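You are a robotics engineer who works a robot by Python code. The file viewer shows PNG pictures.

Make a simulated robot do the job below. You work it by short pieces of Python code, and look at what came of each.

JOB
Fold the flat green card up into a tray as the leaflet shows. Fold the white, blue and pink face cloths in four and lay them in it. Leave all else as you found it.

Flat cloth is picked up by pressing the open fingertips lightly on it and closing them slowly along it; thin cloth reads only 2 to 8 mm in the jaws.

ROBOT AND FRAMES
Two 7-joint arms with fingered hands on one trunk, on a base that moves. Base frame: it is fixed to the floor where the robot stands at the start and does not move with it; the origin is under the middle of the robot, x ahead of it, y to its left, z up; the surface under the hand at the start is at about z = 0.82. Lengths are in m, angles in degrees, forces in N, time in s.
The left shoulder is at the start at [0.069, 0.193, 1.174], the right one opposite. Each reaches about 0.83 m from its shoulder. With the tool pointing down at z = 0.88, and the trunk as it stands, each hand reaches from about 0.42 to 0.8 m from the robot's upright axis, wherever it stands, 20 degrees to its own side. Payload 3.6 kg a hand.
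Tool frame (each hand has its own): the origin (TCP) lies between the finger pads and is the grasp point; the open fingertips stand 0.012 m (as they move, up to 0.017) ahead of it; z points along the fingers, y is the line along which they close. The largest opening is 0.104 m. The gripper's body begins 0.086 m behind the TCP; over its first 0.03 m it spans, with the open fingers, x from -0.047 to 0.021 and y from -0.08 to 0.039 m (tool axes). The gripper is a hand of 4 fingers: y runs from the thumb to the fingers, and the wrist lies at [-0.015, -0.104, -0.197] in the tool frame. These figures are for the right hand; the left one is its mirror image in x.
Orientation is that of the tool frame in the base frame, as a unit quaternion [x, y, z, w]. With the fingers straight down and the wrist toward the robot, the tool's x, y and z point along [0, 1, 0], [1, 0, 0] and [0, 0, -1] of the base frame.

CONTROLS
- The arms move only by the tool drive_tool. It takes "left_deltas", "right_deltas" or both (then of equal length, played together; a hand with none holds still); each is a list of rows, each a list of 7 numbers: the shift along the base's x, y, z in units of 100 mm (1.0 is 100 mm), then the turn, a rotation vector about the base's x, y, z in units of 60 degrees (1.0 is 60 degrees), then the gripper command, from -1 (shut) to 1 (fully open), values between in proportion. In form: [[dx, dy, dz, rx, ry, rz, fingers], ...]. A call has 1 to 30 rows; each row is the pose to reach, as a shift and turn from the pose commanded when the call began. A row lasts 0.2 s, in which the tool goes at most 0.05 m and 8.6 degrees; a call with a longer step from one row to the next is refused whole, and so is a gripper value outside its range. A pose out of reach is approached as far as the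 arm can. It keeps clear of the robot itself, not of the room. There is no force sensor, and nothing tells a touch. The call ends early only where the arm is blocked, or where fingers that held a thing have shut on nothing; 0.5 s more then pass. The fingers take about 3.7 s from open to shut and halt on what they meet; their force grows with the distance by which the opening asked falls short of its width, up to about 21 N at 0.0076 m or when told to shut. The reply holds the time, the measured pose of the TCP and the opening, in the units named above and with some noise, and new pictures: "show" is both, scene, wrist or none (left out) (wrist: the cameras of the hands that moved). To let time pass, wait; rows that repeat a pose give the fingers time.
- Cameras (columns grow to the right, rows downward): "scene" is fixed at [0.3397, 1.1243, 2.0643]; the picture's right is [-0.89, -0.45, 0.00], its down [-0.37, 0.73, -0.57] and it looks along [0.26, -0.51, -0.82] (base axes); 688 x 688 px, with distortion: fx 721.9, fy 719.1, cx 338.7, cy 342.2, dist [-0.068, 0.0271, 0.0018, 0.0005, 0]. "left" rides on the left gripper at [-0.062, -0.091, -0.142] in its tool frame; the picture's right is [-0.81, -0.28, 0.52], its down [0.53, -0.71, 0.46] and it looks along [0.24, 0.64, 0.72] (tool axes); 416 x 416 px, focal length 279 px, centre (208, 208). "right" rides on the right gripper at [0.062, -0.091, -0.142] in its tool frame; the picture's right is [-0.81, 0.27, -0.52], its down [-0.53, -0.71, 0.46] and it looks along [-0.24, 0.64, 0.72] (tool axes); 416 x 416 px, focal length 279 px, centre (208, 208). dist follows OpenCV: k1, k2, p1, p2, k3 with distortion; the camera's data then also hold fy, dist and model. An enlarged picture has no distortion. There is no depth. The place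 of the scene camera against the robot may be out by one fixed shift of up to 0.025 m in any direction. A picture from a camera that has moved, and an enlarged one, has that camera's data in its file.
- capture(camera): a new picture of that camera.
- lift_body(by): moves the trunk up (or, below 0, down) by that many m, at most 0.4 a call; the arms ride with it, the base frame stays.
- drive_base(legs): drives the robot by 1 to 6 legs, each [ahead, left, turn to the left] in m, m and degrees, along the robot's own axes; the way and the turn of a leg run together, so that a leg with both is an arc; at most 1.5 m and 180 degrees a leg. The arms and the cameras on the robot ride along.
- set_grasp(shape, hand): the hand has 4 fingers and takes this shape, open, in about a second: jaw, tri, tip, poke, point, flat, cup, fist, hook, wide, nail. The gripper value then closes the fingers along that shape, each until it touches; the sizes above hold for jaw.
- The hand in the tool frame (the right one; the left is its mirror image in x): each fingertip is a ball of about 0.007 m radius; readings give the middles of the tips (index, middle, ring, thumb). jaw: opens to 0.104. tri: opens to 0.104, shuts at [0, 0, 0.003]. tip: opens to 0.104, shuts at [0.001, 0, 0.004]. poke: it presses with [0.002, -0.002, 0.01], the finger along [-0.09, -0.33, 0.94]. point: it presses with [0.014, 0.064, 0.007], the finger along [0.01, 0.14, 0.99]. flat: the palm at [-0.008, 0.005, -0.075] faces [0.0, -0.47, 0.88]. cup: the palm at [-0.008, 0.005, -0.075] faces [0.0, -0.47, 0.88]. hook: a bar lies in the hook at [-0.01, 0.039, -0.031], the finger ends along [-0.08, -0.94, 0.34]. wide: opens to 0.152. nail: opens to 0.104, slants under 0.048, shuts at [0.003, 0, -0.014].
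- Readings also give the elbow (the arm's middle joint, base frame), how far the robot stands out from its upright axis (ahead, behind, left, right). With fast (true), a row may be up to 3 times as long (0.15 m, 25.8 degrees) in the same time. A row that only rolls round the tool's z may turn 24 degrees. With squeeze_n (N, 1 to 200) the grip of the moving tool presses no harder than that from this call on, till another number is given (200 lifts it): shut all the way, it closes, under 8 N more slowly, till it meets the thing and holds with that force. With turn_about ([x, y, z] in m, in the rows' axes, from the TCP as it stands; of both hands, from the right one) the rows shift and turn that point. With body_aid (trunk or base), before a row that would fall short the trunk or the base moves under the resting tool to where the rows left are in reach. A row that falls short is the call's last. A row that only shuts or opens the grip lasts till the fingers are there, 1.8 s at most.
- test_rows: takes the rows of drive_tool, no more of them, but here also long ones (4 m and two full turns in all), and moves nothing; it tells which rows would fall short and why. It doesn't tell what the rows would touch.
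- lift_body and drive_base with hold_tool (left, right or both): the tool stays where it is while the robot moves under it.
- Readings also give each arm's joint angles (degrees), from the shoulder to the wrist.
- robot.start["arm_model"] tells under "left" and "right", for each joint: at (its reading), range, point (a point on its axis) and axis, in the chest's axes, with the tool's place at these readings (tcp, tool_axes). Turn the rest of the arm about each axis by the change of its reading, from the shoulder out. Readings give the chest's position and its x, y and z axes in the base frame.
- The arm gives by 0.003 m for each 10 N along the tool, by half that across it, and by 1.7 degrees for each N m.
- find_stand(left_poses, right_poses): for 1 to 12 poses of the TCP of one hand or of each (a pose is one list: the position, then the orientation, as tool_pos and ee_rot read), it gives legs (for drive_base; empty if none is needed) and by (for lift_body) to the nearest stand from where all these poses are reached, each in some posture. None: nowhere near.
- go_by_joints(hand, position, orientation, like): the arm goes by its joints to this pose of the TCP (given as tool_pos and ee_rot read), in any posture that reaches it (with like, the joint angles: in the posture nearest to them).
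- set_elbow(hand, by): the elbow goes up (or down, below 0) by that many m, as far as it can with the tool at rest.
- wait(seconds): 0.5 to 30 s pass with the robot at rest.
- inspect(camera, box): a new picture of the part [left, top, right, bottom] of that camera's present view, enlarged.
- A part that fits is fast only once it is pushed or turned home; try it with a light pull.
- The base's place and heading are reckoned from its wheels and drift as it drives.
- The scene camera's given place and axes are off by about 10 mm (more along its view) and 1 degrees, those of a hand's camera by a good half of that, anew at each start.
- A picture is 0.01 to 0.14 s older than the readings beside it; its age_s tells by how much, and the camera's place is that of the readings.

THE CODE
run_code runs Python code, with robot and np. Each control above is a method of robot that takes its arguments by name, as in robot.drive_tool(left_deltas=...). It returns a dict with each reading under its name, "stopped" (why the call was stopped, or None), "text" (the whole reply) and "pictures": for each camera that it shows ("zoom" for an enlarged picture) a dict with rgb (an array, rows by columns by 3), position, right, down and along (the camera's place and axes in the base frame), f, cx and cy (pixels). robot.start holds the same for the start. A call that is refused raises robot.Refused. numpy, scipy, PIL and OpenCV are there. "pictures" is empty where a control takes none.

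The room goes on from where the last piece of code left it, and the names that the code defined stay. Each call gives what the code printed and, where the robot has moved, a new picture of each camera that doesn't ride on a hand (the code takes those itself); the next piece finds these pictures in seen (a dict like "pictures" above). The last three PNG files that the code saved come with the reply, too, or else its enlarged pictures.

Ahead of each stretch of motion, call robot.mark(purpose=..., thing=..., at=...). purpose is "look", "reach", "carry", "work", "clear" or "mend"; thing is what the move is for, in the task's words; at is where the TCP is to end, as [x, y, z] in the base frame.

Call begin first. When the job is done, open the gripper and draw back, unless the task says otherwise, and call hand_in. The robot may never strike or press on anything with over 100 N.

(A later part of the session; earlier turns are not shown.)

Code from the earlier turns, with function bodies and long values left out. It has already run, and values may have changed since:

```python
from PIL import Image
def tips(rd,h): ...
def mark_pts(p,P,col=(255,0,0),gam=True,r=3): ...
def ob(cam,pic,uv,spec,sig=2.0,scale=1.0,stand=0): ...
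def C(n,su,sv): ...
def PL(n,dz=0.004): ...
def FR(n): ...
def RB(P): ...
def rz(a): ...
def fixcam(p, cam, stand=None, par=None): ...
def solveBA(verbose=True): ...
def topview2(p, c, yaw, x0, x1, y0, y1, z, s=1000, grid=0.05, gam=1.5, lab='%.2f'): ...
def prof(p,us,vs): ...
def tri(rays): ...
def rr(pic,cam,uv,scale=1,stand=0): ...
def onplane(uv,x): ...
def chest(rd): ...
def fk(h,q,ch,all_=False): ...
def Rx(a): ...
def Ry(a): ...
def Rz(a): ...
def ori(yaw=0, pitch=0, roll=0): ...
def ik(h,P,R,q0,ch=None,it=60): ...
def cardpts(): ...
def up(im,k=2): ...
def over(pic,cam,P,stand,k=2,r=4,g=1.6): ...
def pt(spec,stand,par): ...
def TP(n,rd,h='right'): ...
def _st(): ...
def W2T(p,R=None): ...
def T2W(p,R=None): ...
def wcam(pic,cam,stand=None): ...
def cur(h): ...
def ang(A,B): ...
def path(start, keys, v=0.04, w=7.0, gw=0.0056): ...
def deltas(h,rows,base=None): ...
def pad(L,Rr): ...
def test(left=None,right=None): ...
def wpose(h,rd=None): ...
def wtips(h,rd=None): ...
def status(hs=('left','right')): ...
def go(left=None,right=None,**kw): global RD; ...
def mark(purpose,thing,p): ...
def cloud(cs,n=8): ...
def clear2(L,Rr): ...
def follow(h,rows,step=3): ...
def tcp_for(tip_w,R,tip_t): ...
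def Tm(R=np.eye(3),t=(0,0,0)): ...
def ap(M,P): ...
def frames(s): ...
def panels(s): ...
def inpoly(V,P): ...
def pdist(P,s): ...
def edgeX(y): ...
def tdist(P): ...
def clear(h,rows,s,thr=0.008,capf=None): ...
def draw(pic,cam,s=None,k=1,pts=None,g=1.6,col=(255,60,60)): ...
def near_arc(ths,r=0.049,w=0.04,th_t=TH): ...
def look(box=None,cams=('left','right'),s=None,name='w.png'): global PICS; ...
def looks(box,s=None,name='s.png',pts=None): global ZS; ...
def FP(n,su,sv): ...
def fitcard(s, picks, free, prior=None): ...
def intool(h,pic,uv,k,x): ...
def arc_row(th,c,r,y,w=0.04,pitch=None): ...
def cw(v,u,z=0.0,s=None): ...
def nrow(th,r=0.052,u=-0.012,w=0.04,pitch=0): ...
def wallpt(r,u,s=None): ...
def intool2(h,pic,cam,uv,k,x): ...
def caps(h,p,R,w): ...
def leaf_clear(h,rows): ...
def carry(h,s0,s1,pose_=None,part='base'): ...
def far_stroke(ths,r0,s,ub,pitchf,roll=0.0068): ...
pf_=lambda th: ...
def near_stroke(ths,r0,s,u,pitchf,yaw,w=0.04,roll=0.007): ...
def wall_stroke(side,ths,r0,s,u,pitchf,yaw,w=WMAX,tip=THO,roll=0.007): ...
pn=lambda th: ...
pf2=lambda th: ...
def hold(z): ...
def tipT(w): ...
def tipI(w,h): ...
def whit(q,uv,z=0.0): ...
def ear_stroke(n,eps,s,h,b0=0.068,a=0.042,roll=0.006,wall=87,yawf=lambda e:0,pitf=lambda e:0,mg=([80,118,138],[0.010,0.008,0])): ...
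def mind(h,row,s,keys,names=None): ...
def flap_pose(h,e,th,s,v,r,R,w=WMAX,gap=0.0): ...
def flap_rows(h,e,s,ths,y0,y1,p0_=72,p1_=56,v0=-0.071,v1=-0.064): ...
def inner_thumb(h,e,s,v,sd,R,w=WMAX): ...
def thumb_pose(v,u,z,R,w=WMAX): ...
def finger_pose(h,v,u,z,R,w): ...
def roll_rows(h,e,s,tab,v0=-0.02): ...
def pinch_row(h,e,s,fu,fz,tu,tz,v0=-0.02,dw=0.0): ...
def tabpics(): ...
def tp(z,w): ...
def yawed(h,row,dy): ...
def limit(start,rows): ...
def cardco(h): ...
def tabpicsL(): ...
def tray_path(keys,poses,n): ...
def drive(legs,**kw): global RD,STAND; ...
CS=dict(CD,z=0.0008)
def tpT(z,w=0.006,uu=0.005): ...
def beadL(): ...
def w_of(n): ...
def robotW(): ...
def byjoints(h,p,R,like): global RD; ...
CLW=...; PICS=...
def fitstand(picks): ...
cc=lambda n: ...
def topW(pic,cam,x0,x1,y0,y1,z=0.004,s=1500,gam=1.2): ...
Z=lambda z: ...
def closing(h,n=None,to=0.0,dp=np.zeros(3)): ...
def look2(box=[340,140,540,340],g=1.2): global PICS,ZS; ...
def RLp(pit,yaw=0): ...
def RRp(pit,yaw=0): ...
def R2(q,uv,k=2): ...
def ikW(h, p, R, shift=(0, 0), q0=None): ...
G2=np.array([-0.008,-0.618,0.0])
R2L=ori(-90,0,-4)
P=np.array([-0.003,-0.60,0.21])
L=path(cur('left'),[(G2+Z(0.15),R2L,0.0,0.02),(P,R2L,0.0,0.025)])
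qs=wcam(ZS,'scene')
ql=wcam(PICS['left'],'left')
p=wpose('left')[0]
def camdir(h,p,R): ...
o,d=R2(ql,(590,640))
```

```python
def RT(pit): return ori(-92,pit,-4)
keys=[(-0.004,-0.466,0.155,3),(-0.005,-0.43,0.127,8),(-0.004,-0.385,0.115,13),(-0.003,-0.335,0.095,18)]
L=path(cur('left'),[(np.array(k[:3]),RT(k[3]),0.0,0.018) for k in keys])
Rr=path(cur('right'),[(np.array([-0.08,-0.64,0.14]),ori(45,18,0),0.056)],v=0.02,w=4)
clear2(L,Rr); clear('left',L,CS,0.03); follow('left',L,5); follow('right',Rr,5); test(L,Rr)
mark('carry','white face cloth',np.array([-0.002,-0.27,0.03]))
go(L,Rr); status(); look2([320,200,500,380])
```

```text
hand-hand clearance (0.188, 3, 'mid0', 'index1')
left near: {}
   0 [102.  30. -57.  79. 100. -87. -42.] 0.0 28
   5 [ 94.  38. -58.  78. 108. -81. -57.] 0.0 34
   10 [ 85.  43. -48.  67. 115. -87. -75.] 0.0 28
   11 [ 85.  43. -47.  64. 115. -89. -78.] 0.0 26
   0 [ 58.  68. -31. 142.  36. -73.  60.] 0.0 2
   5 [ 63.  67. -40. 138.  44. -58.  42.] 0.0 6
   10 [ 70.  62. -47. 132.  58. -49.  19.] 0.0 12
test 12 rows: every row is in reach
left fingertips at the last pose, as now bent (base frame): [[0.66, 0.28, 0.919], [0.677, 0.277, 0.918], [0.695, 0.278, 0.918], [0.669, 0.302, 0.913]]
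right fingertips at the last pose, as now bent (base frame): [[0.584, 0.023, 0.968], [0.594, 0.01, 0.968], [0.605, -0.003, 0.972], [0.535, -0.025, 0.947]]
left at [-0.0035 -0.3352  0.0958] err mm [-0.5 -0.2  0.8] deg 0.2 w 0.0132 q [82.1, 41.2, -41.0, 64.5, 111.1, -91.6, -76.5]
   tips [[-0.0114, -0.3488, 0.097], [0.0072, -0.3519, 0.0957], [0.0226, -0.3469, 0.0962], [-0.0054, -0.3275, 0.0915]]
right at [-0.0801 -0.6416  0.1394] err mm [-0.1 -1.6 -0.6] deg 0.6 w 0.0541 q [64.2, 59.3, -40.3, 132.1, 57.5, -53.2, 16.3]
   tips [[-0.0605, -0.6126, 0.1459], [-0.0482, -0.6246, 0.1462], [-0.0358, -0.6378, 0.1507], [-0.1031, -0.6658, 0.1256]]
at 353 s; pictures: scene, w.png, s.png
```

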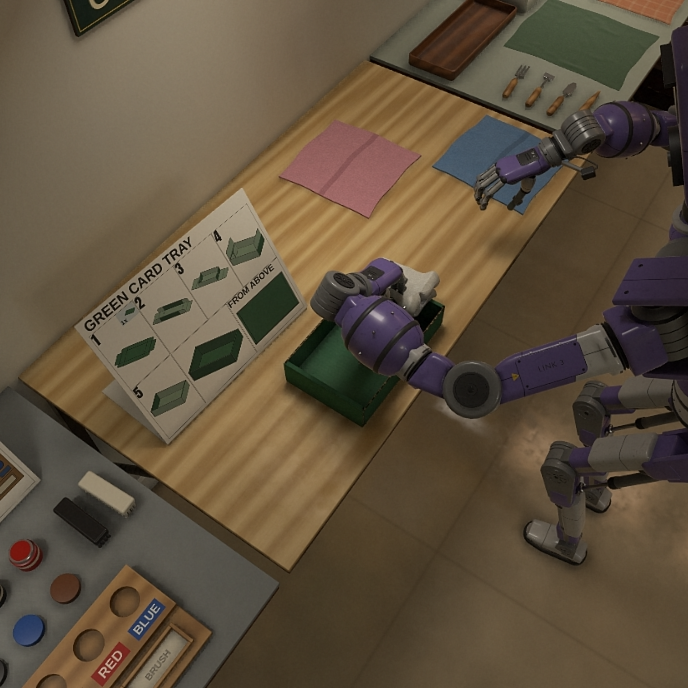

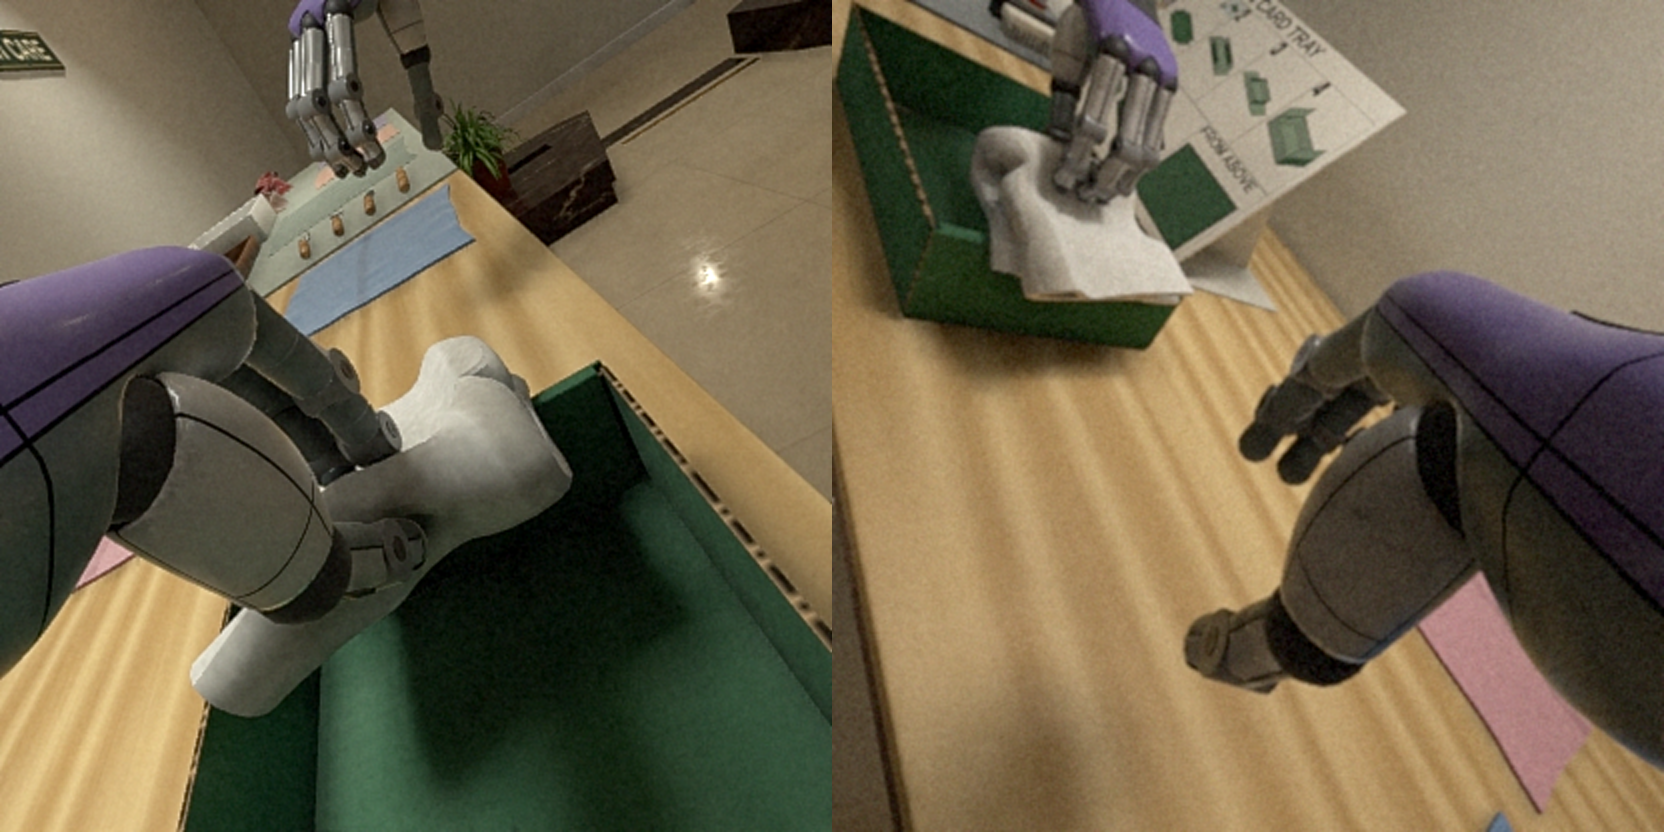

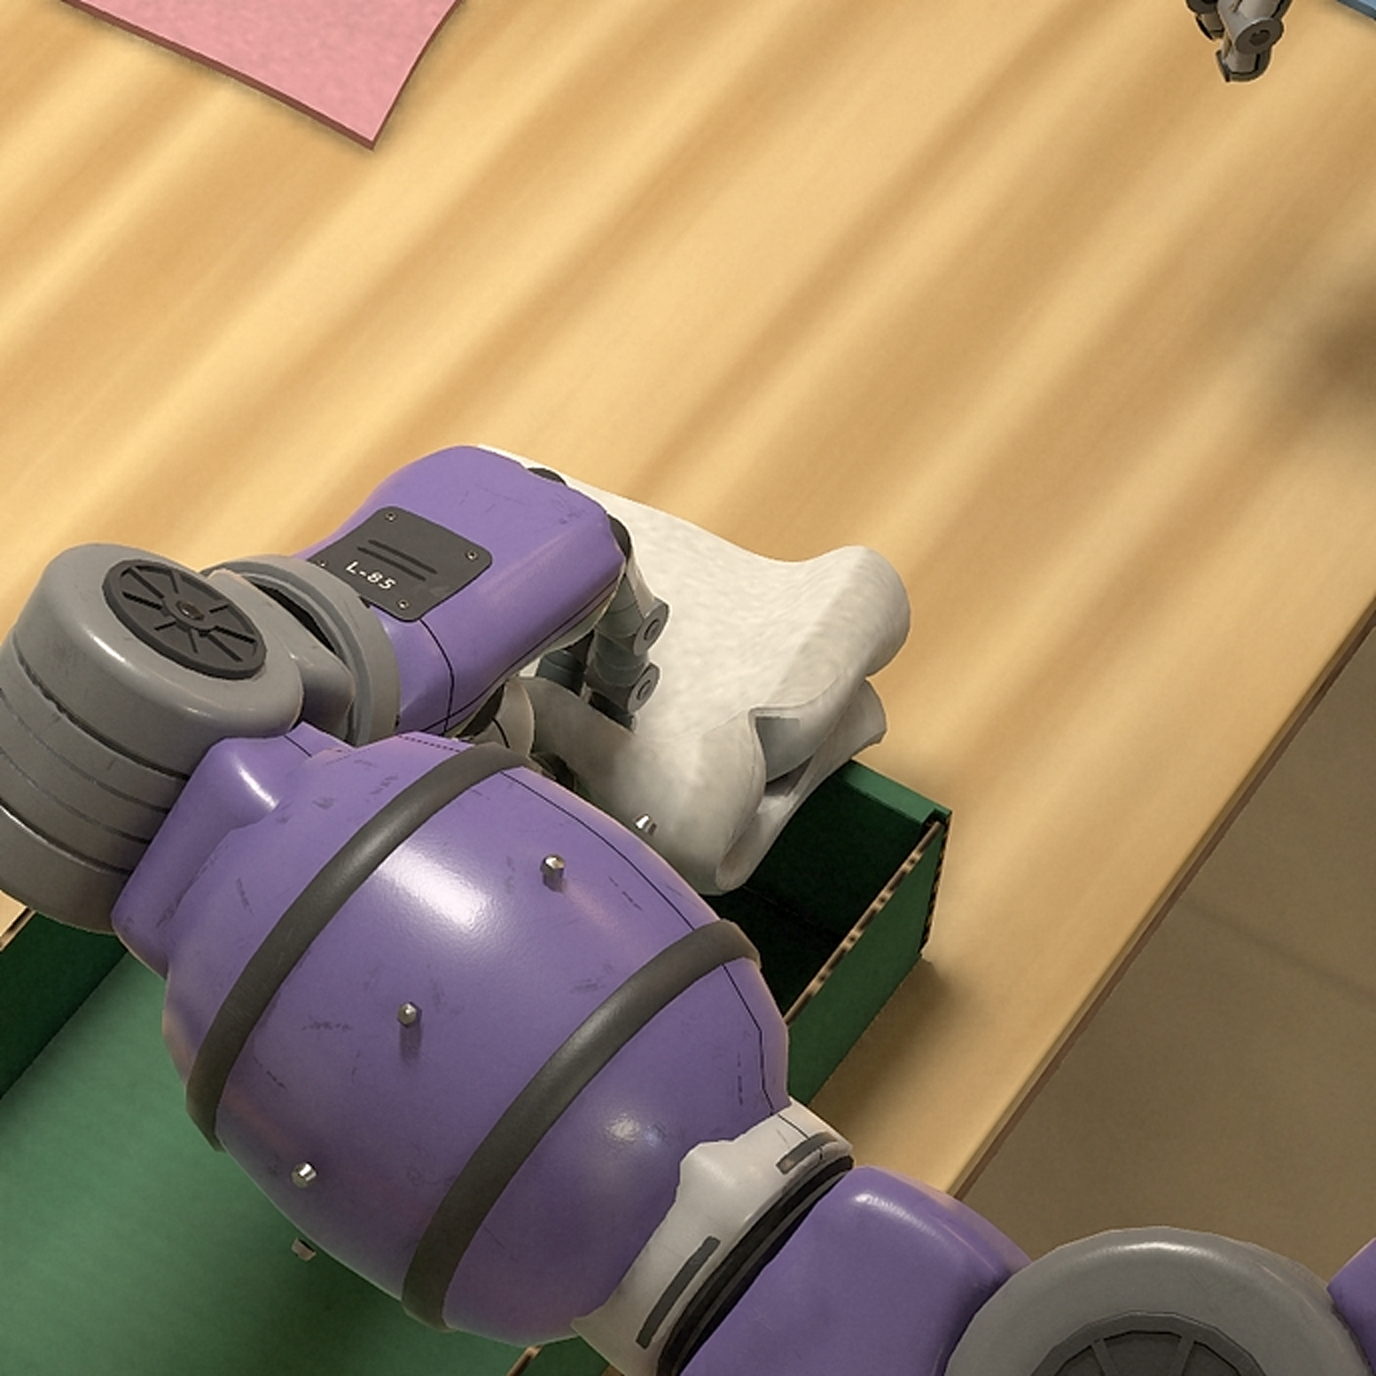

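```python
keys=[(-0.002,-0.295,0.068,21),(-0.001,-0.268,0.040,24)]
L=path(cur('left'),[(np.array(k[:3]),RT(k[3]),0.0,0.015) for k in keys])
clear('left',L,CS,0.03); test(L)
go(L); status(); look2([320,220,480,380])
```

```text
left near: {'base': (0.0251, 5, 'th2'), 'table': (0.0267, 5, 'th2')}
test 6 rows: every row is in reach
left fingertips at the last pose, as now bent (base frame): [[0.669, 0.347, 0.865], [0.686, 0.343, 0.865], [0.703, 0.345, 0.865], [0.677, 0.368, 0.857]]
left at [-0.0009 -0.2688  0.0414] err mm [ 0.1 -0.8  1.4] deg 0.4 w 0.0132 q [84.4, 36.8, -39.7, 35.1, 111.0, -101.6, -99.6]
   tips [[-0.0088, -0.2821, 0.0441], [0.0098, -0.2854, 0.0429], [0.0252, -0.2804, 0.0428], [-0.0023, -0.2607, 0.0375]]
right at [-0.0802 -0.6416  0.1394] err mm [-0.2 -1.6 -0.6] deg 0.6 w 0.0541 q [64.2, 59.3, -40.3, 132.1, 57.5, -53.2, 16.3]
   tips [[-0.0606, -0.6126, 0.1459], [-0.0483, -0.6246, 0.1462], [-0.0359, -0.6378, 0.1507], [-0.1032, -0.6658, 0.1256]]
at 355 s; pictures: scene, w.png, s.png
```

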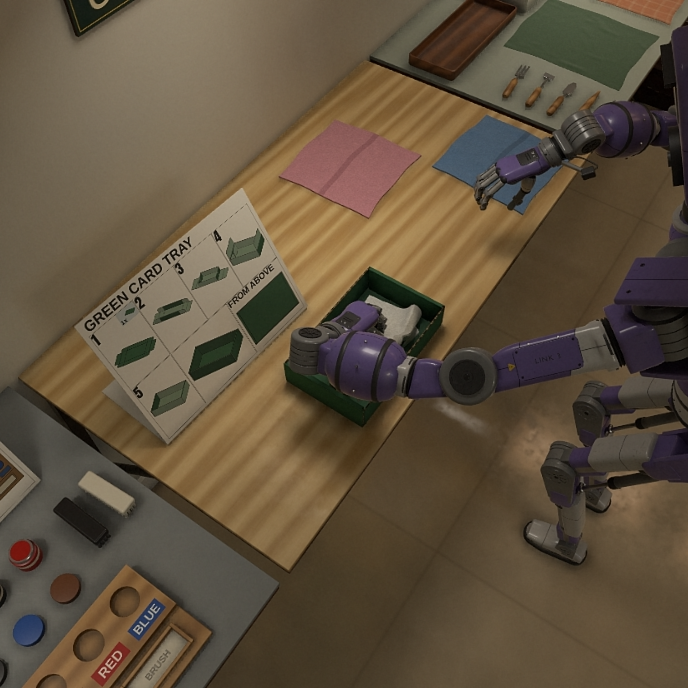

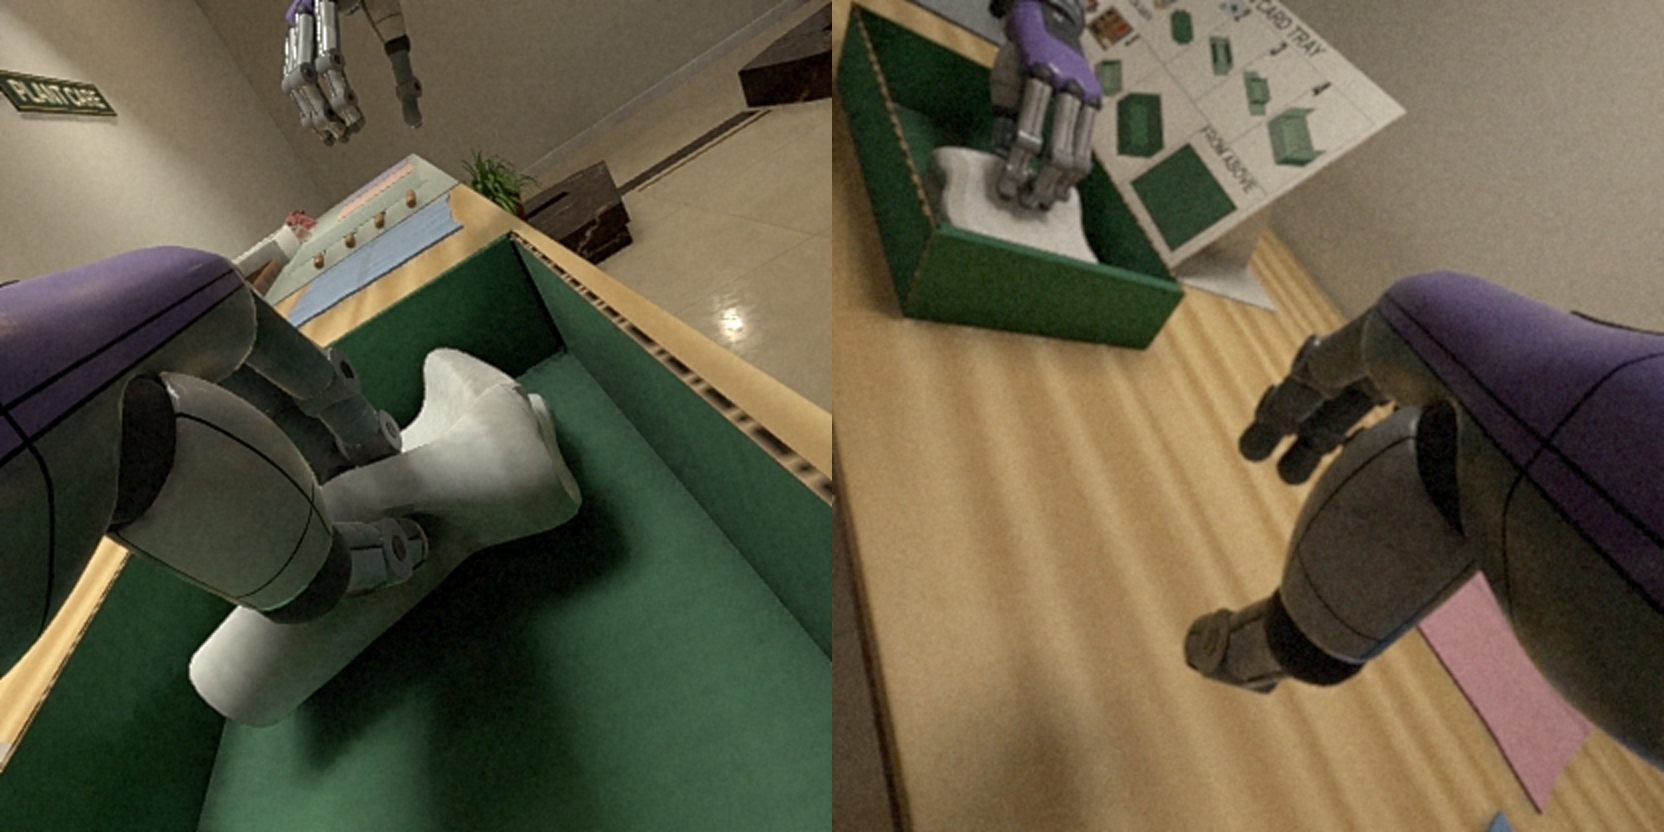

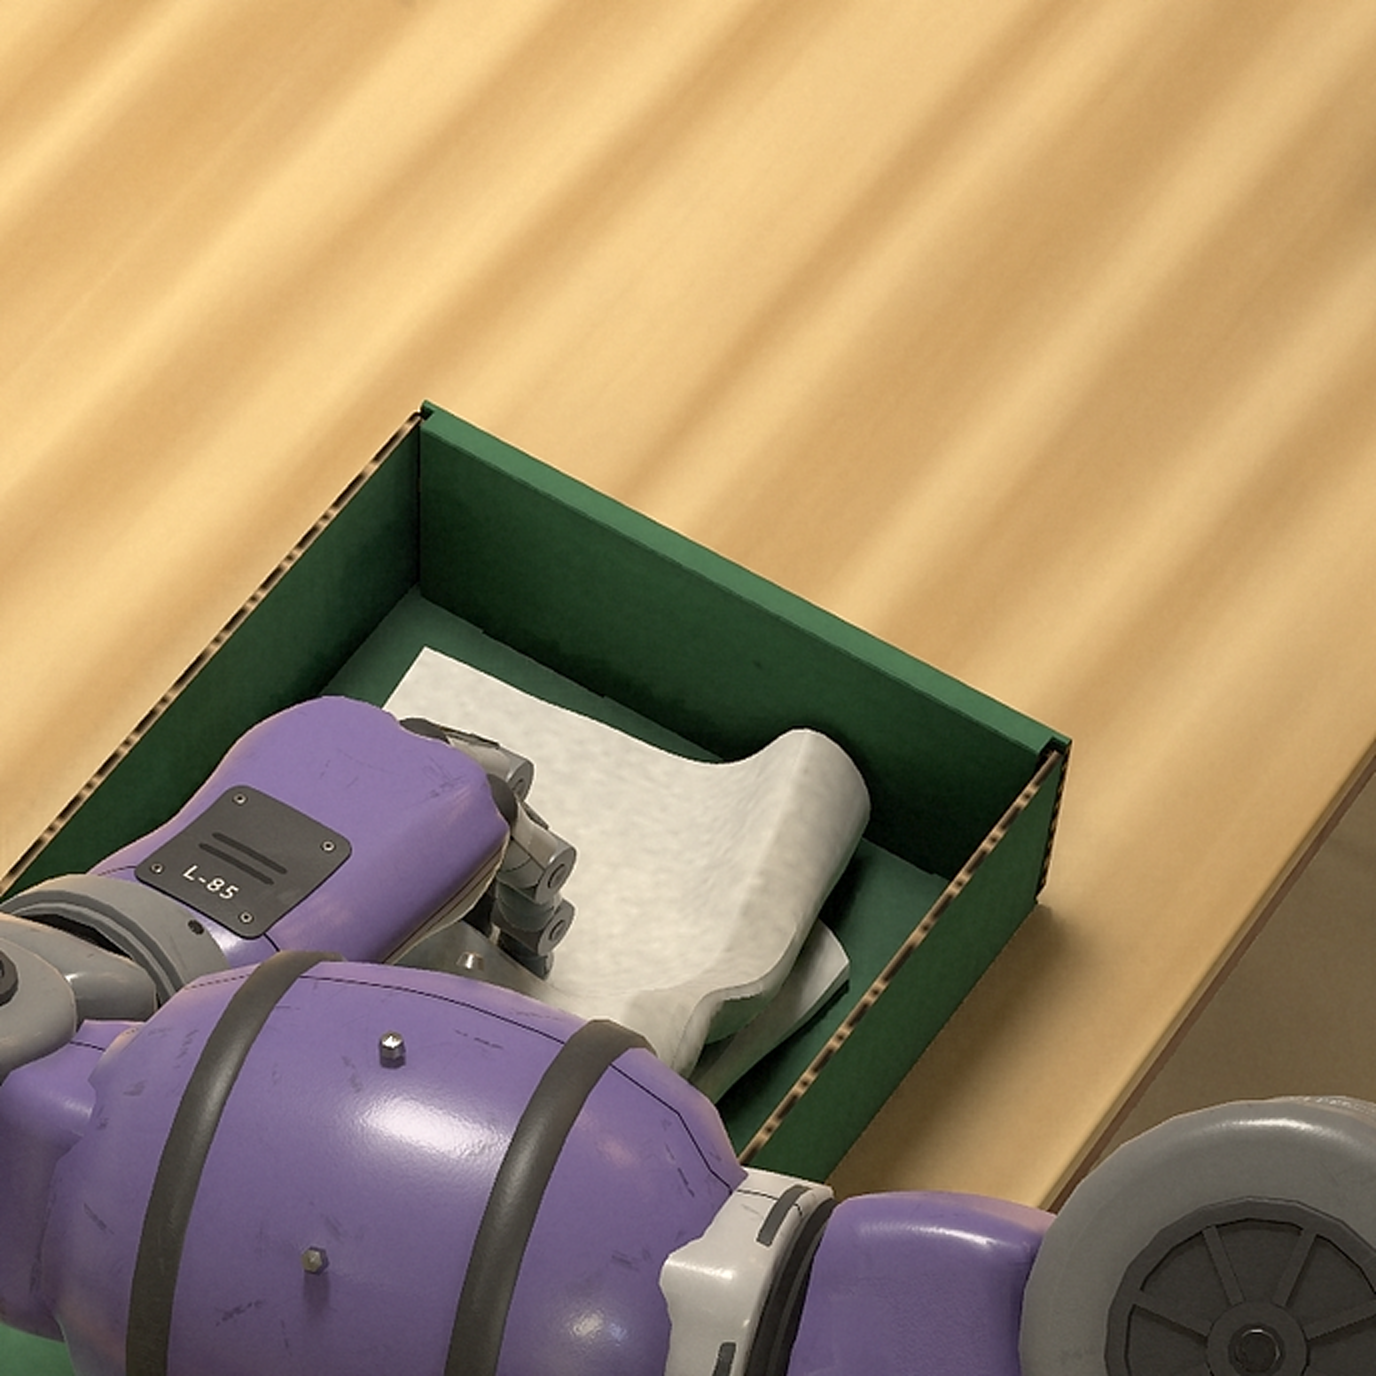

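```python
keys=[(-0.001,-0.274,0.028,25,0.0,0.01),(-0.001,-0.270,0.031,22,0.018,0.02),(-0.001,-0.266,0.038,18,0.036,0.02),(-0.002,-0.268,0.06,12,0.052,0.025),(-0.012,-0.31,0.13,6,0.056,0.035)]
L=path(cur('left'),[(np.array(k[:3]),RT(k[3]),k[4],k[5]) for k in keys])
clear('left',L,CS,0.03); test(L)
go(L[:2])
mark('clear','white face cloth',np.array(keys[-1][:3]))
go(L[2:]); status(); look2([320,220,480,380])
```

```text
left near: {'base': (0.0127, 2, 'th2'), 'table': (0.0143, 2, 'th2')}
test 13 rows: every row is in reach
left fingertips at the last pose, as now bent (base frame): [[0.654, 0.306, 0.951], [0.671, 0.303, 0.95], [0.688, 0.305, 0.951], [0.662, 0.329, 0.951]]
left at [-0.0126 -0.311   0.1311] err mm [-0.6 -1.   1.1] deg 0.4 w 0.0551 q [87.9, 45.2, -43.8, 72.9, 105.0, -95.4, -67.2]
   tips [[-0.0207, -0.3462, 0.1314], [-0.0028, -0.3464, 0.1297], [0.013, -0.3463, 0.1312], [-0.0114, -0.2753, 0.1247]]
right at [-0.08   -0.6418  0.1392] err mm [ 0.  -1.8 -0.8] deg 0.6 w 0.0541 q [64.3, 59.3, -40.3, 132.1, 57.6, -53.3, 16.3]
   tips [[-0.0604, -0.6128, 0.1457], [-0.0481, -0.6248, 0.146], [-0.0357, -0.638, 0.1505], [-0.103, -0.666, 0.1254]]
at 359 s; pictures: scene, w.png, s.png
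```

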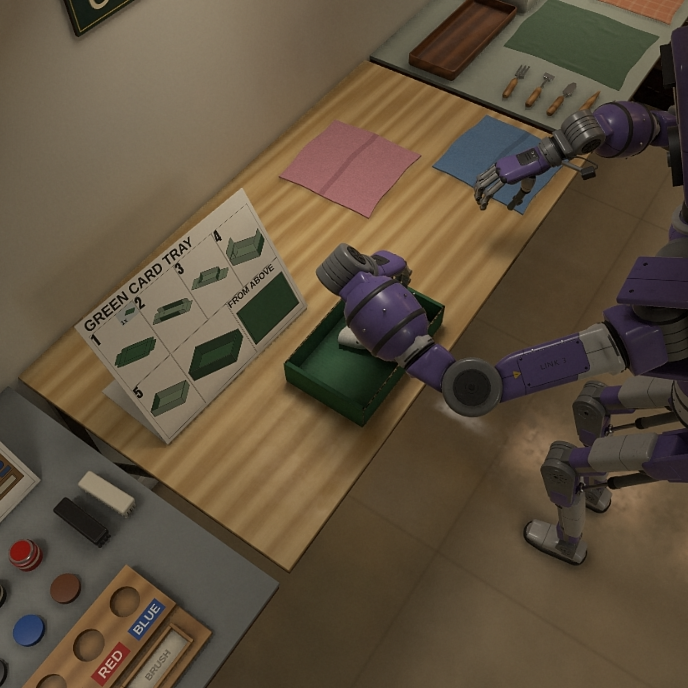

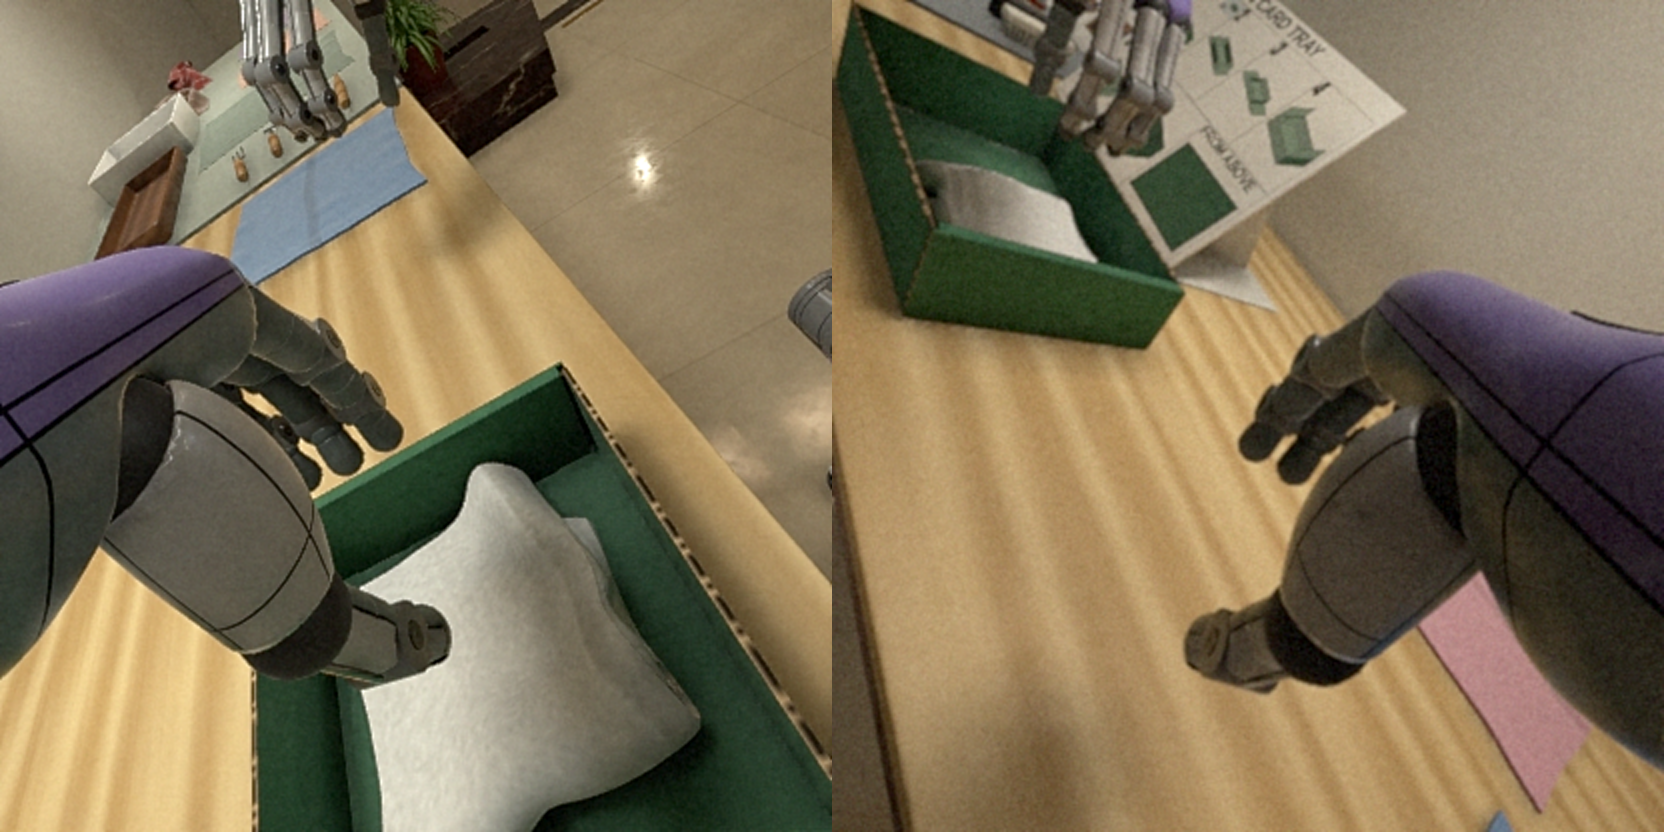

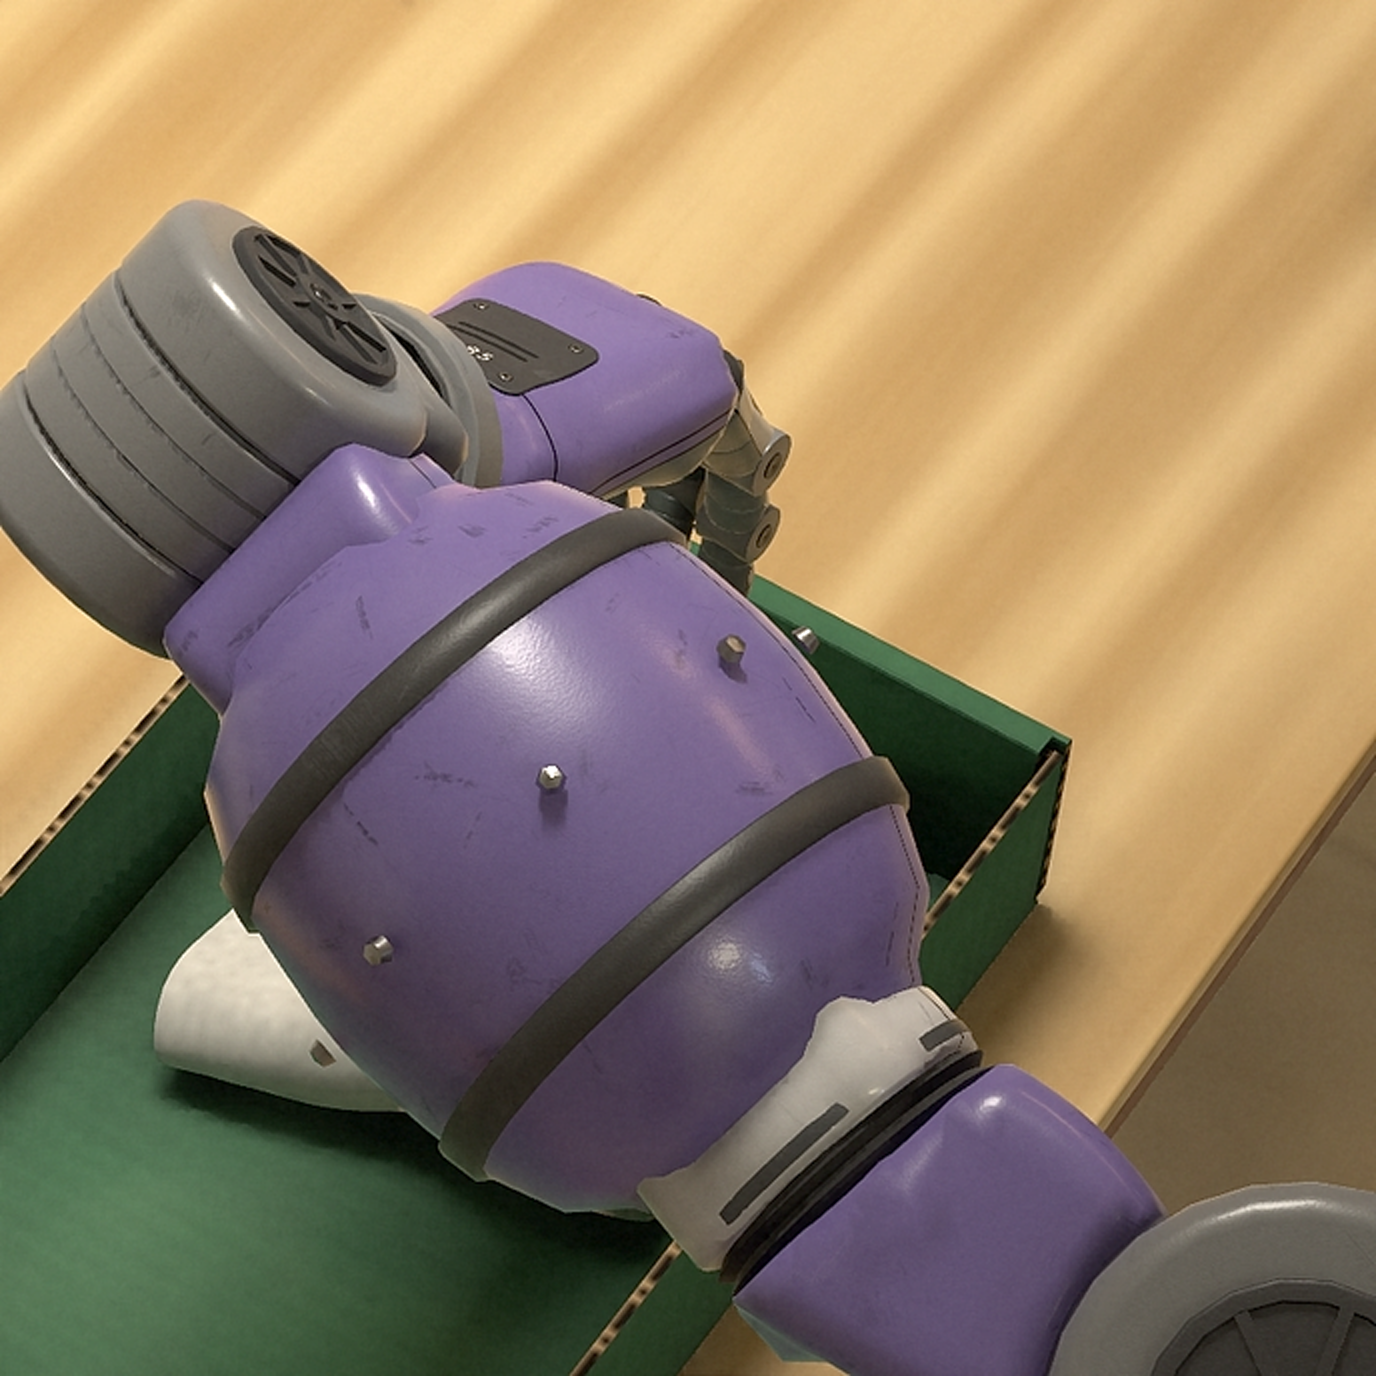

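```python
print({k:np.round(v,3).tolist() for k,v in CLW.items()} if isinstance(CLW,dict) else CLW)
bl,br=np.array([0.0245,-0.7965,0]),np.array([-0.002,-1.053,0]); db=(br-bl)/np.linalg.norm(br-bl); YB=np.degrees(np.arctan2(db[0],-db[1])); print(YB)
GLb=bl+0.041*db; GRb=br-0.041*db
rp,rh=robotW(); goal=np.array([-0.553,-0.835]); gh=-6.0
def back(p,R):  # pose that will be (p,R) after the drive
    M=Rz(rh-gh); return M@(p-np.r_[goal,0])+np.r_[rp,0],M@R
pl,Rl=back(GLb+Z(0.10),RLp(5,YB)); pr,Rr_=back(GRb+Z(0.10),RRp(5,YB)); print(pl,pr)
L=path(cur('left'),[(np.array([0.0,-0.39,0.135]),ori(-55,6,-4),0.056),(pl,Rl,0.056)])
Rr=path(cur('right'),[(pr,Rr_,0.056)],v=0.02,w=5)
clear2(L,Rr); clear('left',L,CS,0.04); follow('left',L,4); test(L,Rr)
mark('reach','blue face cloth',GLb+Z(0.012))
go(L,Rr)
d=Rz(-rh)@np.r_[goal-rp,0]
# a leg with a turn is an arc: aim its way by half the turn
d=Rz(-(gh-rh)/2)@d; print(d)
drive([[float(d[0]),float(d[1]),float(gh-rh)]]); print(robotW()); status(); look2([280,240,470,430])
```

```text
[[-0.10743508 -0.48478487  0.004     ]
 [-0.1108265  -0.74260623  0.004     ]
 [ 0.1507293  -0.74862668  0.004     ]
 [ 0.15389802 -0.49051578  0.004     ]
 [ 0.19707944 -0.57702314  0.004     ]
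 [ 0.19682422 -0.83408036  0.004     ]
 [ 0.45948082 -0.836231    0.004     ]
 [ 0.4588784  -0.57980661  0.004     ]
 [-0.10586088 -0.78142502  0.004     ]
 [ 0.15458126 -0.81189838  0.004     ]
 [ 0.12806512 -1.06757252  0.004     ]]
-5.898519967298678
[ 0.02955831 -0.47915755  0.1       ] [ 0.02952324 -0.65502282  0.1       ]
hand-hand clearance (0.05, 12, 'cam', 'cam')
left near: {}
   0 [ 88.  48. -47.  77. 107. -89. -62.] 0.0 26
   4 [ 86.  52. -52.  98.  92. -65. -22.] 0.0 46
   8 [ 88.  47. -60. 109.  57. -63.  29.] 0.0 35
   12 [ 91.  35. -68. 108.  35. -78.  64.] 0.0 36
test 13 rows: every row is in reach
left fingertips at the last pose, as now bent (base frame): [[0.72, 0.134, 0.922], [0.723, 0.15, 0.921], [0.726, 0.167, 0.923], [0.651, 0.153, 0.917]]
right fingertips at the last pose, as now bent (base frame): [[0.703, -0.025, 0.92], [0.702, -0.042, 0.919], [0.702, -0.059, 0.922], [0.632, -0.028, 0.915]]
[ 0.0039153  -0.29952951  0.        ]
stopped: None pose [ 0.1133  0.1508 -6.1   ] -> [  0.0673  -0.1478 -12.7   ]
[]
(array([-0.55554263, -0.83745708]), np.float64(-6.712903856273808))
left at [ 0.0193 -0.8472  0.1014] err mm [-0.1 -1.5  1.5] deg 0.4 w 0.0551 q [81.6, 30.8, -56.2, 108.1, 30.5, -83.1, 55.7]
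   tips [[0.0528, -0.8608, 0.1013], [0.0558, -0.8431, 0.0995], [0.0583, -0.8276, 0.101], [-0.0157, -0.8403, 0.0954]]
right at [-0.0005 -1.0227  0.0992] err mm [-1.  -1.6 -0.8] deg 0.8 w 0.0541 q [74.6, 36.0, -46.1, 110.2, 31.7, -82.8, 47.8]
   tips [[0.0347, -1.0176, 0.0983], [0.0342, -1.0347, 0.0973], [0.0338, -1.0531, 0.1006], [-0.0361, -1.0214, 0.0932]]
at 365 s; pictures: scene, w.png, s.png
```

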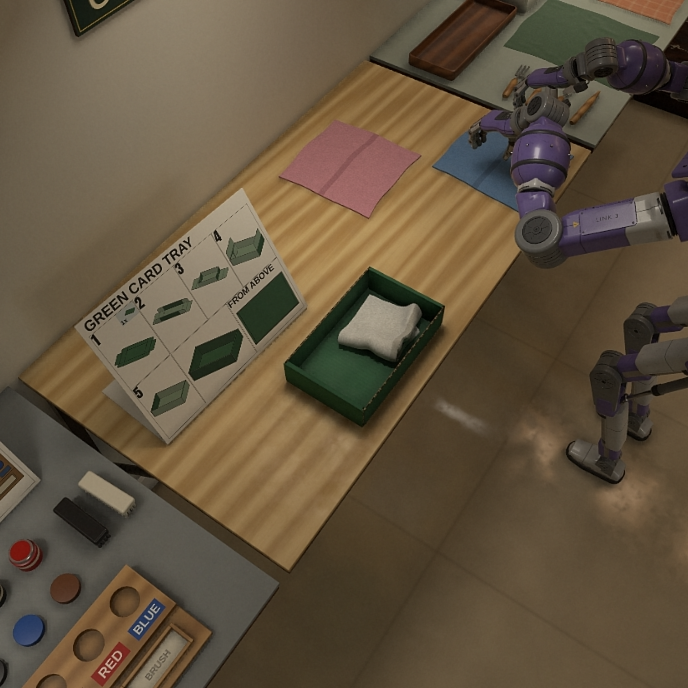

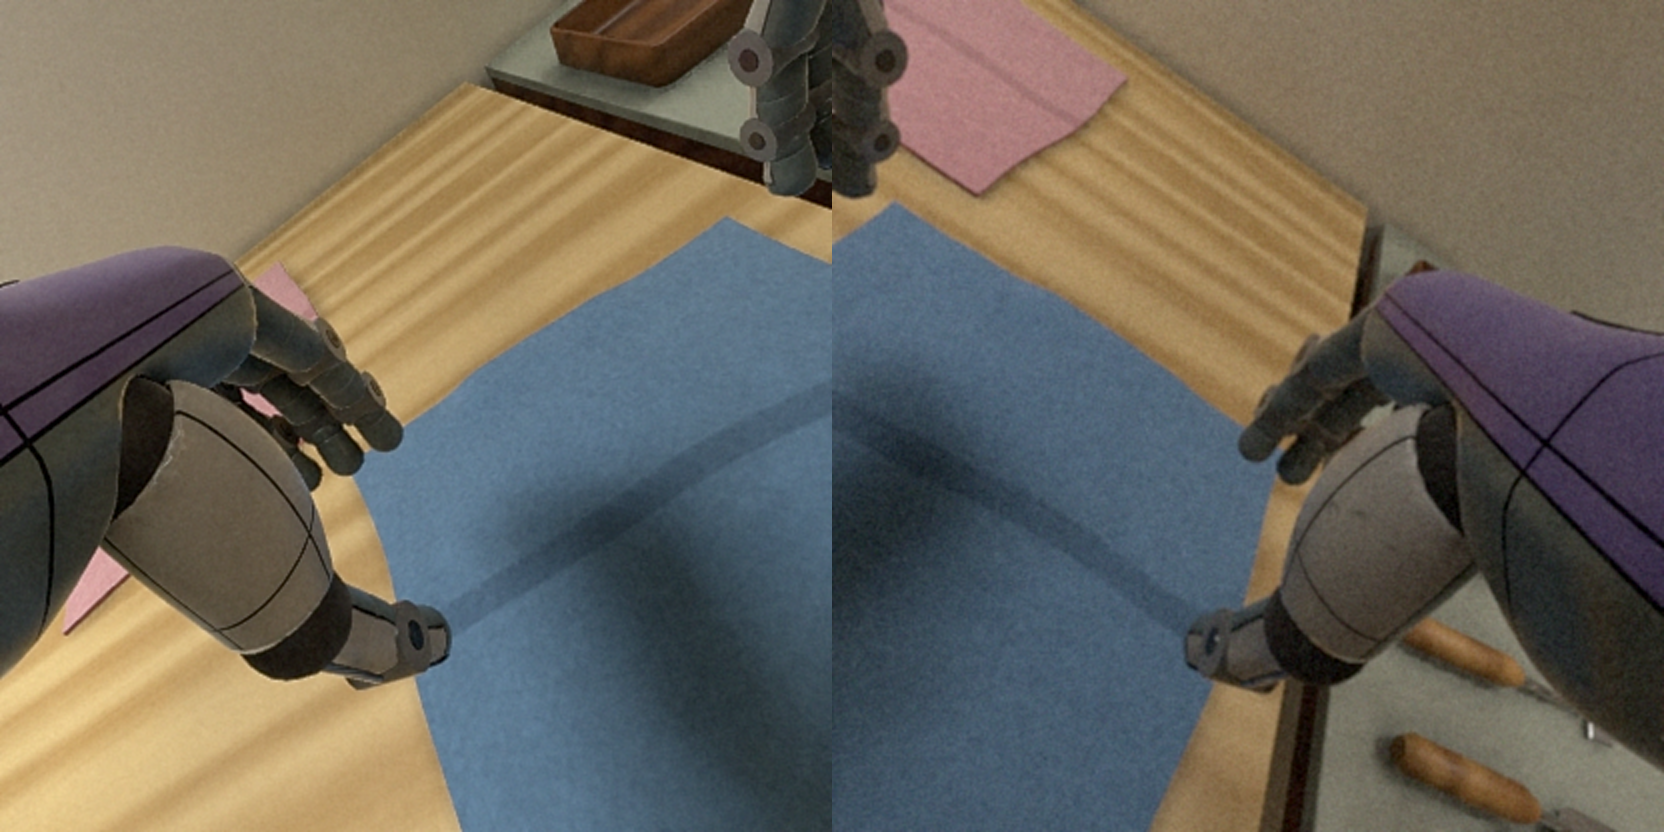

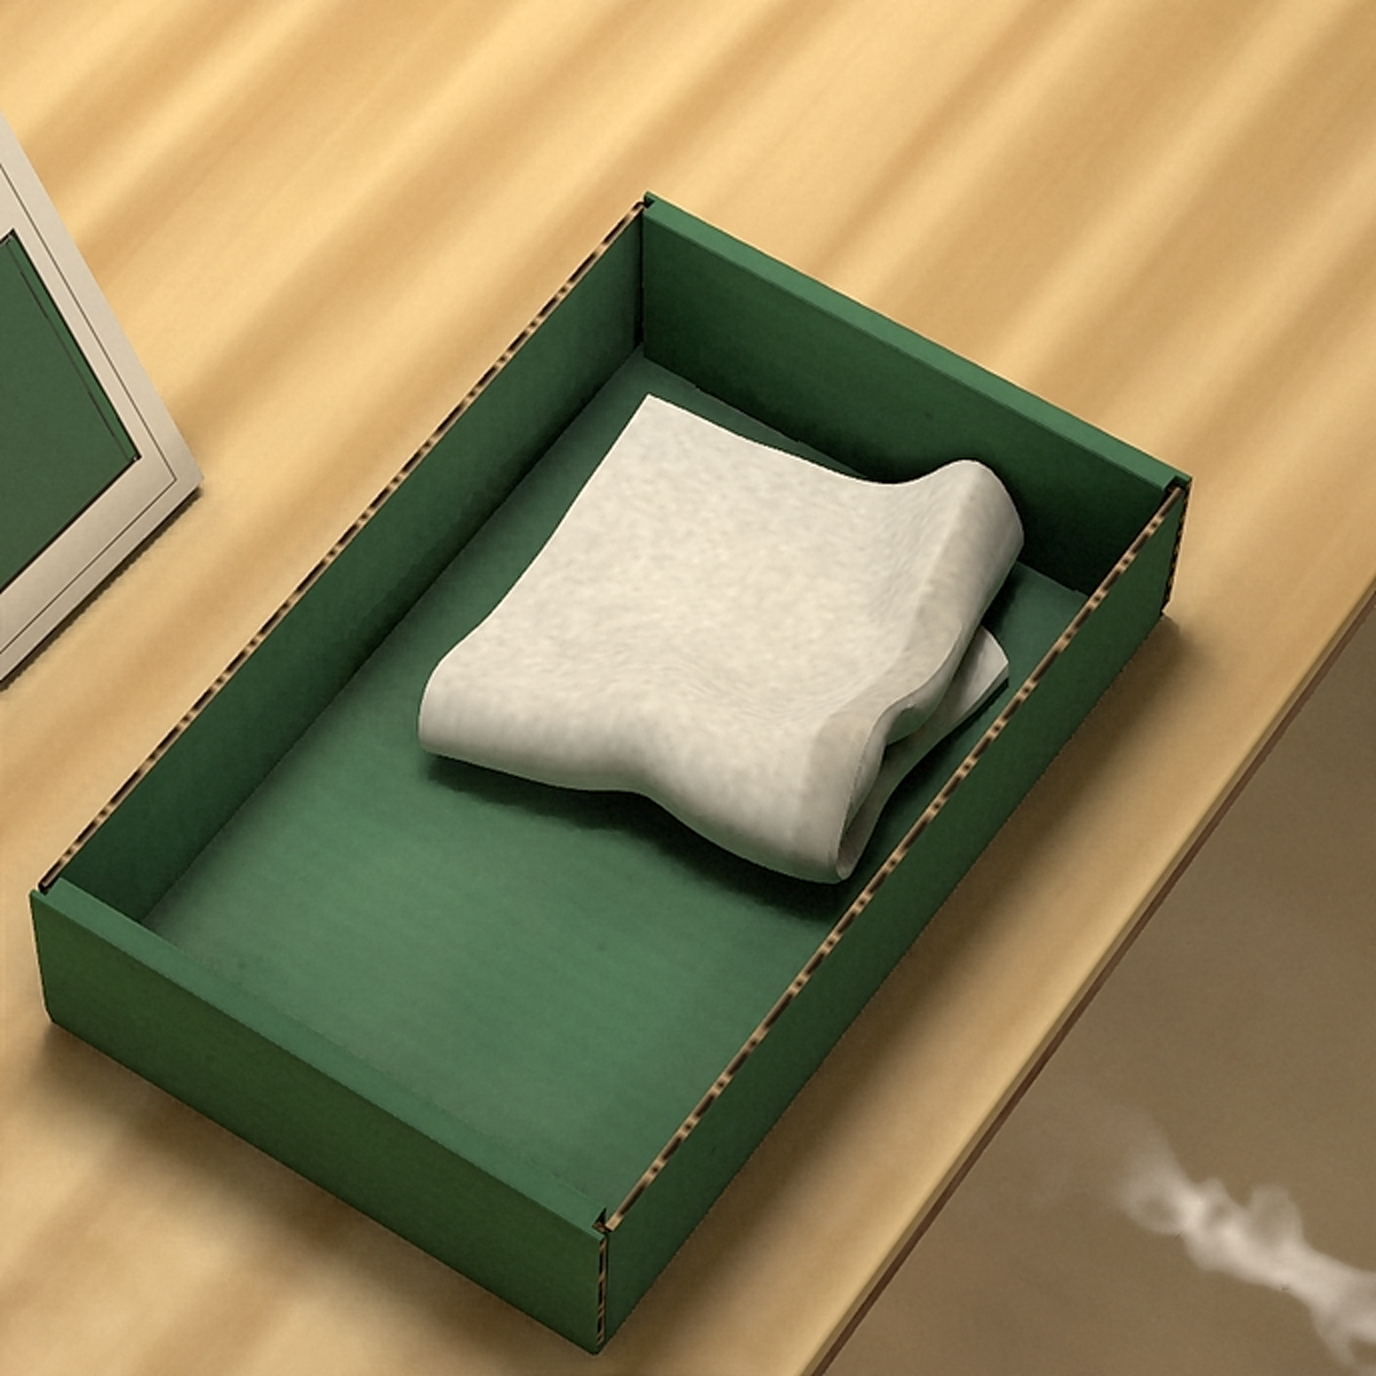

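```python
qs=wcam(ZS,'scene'); ZS_white=ZS
for n,uv,z in[('topFree',(649,396),0.021),('topTube',(1022,540),0.035),('botTube',(1006,662),0.012),('fold far',(420,725),0.02),('fold near',(845,875),0.02)]:
    print(n,np.round(whit(qs,(np.array(uv)+.5)/2-.5,z),3))
C_=dict(zip(['wNL','wNR','wFR','wFL','pNL','pNR','pFR','pFL','bNL','bFL','bFR'],CLW))
fitstand([(PICS['left'],'left',2,[((727,216),C_['bFR']),((64,632),C_['pNL']),((279,262),C_['pFL'])]),(PICS['right'],'right',2,[((63,202),C_['bFL']),((148,193),C_['pNR']),((294,79),C_['pFR'])])])
print(robotW()); status()
a=topW(PICS['left'],'left',-0.16,0.2,-1.12,-0.75,s=2000); b=topW(PICS['right'],'right',-0.16,0.2,-1.12,-0.75,s=2000)
Image.fromarray(np.hstack([a,b])).save('t.png')
ql=wcam(PICS['left'],'left'); qr=wcam(PICS['right'],'right')
for q,uvs in[(ql,[(455,637),(560,570),(700,475),(828,418)]),(qr,[(355,640),(250,570),(120,485),(5,428)])]:
    print([np.round(whit(q,(np.array(uv)+.5)/2-.5,0.004)[:2],4).tolist() for uv in uvs])
print(GLb,GRb)
```

```text
topFree [ 0.069 -0.37   0.021]
topTube [-0.055 -0.372  0.035]
botTube [-0.066 -0.347  0.012]
fold far [ 0.063 -0.234  0.02 ]
fold near [-0.065 -0.255  0.02 ]
[-0.00218616 -0.00281872  0.01612201] [[0.9, -0.3], [-0.1, -2.6], [-199.4, 155.2], [0.2, 0.8], [-2.4, 0.4], [3.2, -2.0]]
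(array([-0.55746583, -0.84042804]), np.float64(-6.164836300891021))
left at [ 0.0174 -0.8446  0.1014] err mm [-0.1 -1.5  1.5] deg 0.4 w 0.0551 q [81.6, 30.8, -56.2, 108.1, 30.5, -83.1, 55.7]
   tips [[0.0511, -0.858, 0.1013], [0.0539, -0.8403, 0.0995], [0.0563, -0.8247, 0.101], [-0.0177, -0.8381, 0.0954]]
right at [-0.0007 -1.0203  0.0992] err mm [-1.  -1.6 -0.8] deg 0.8 w 0.0541 q [74.6, 36.0, -46.1, 110.2, 31.7, -82.8, 47.8]
   tips [[0.0345, -1.0149, 0.0983], [0.0341, -1.0321, 0.0973], [0.0339, -1.0504, 0.1006], [-0.0363, -1.0194, 0.0932]]
[[0.0236, -0.8224], [0.0202, -0.877], [0.0177, -0.9479], [0.0057, -0.9988]]
[[-0.0011, -1.0416], [0.0089, -0.9865], [0.0199, -0.9219], [0.0219, -0.8729]]
[ 0.02028656 -0.83728292  0.        ] [ 0.00221344 -1.01221708  0.        ]
at 365 s; pictures: t.png
```

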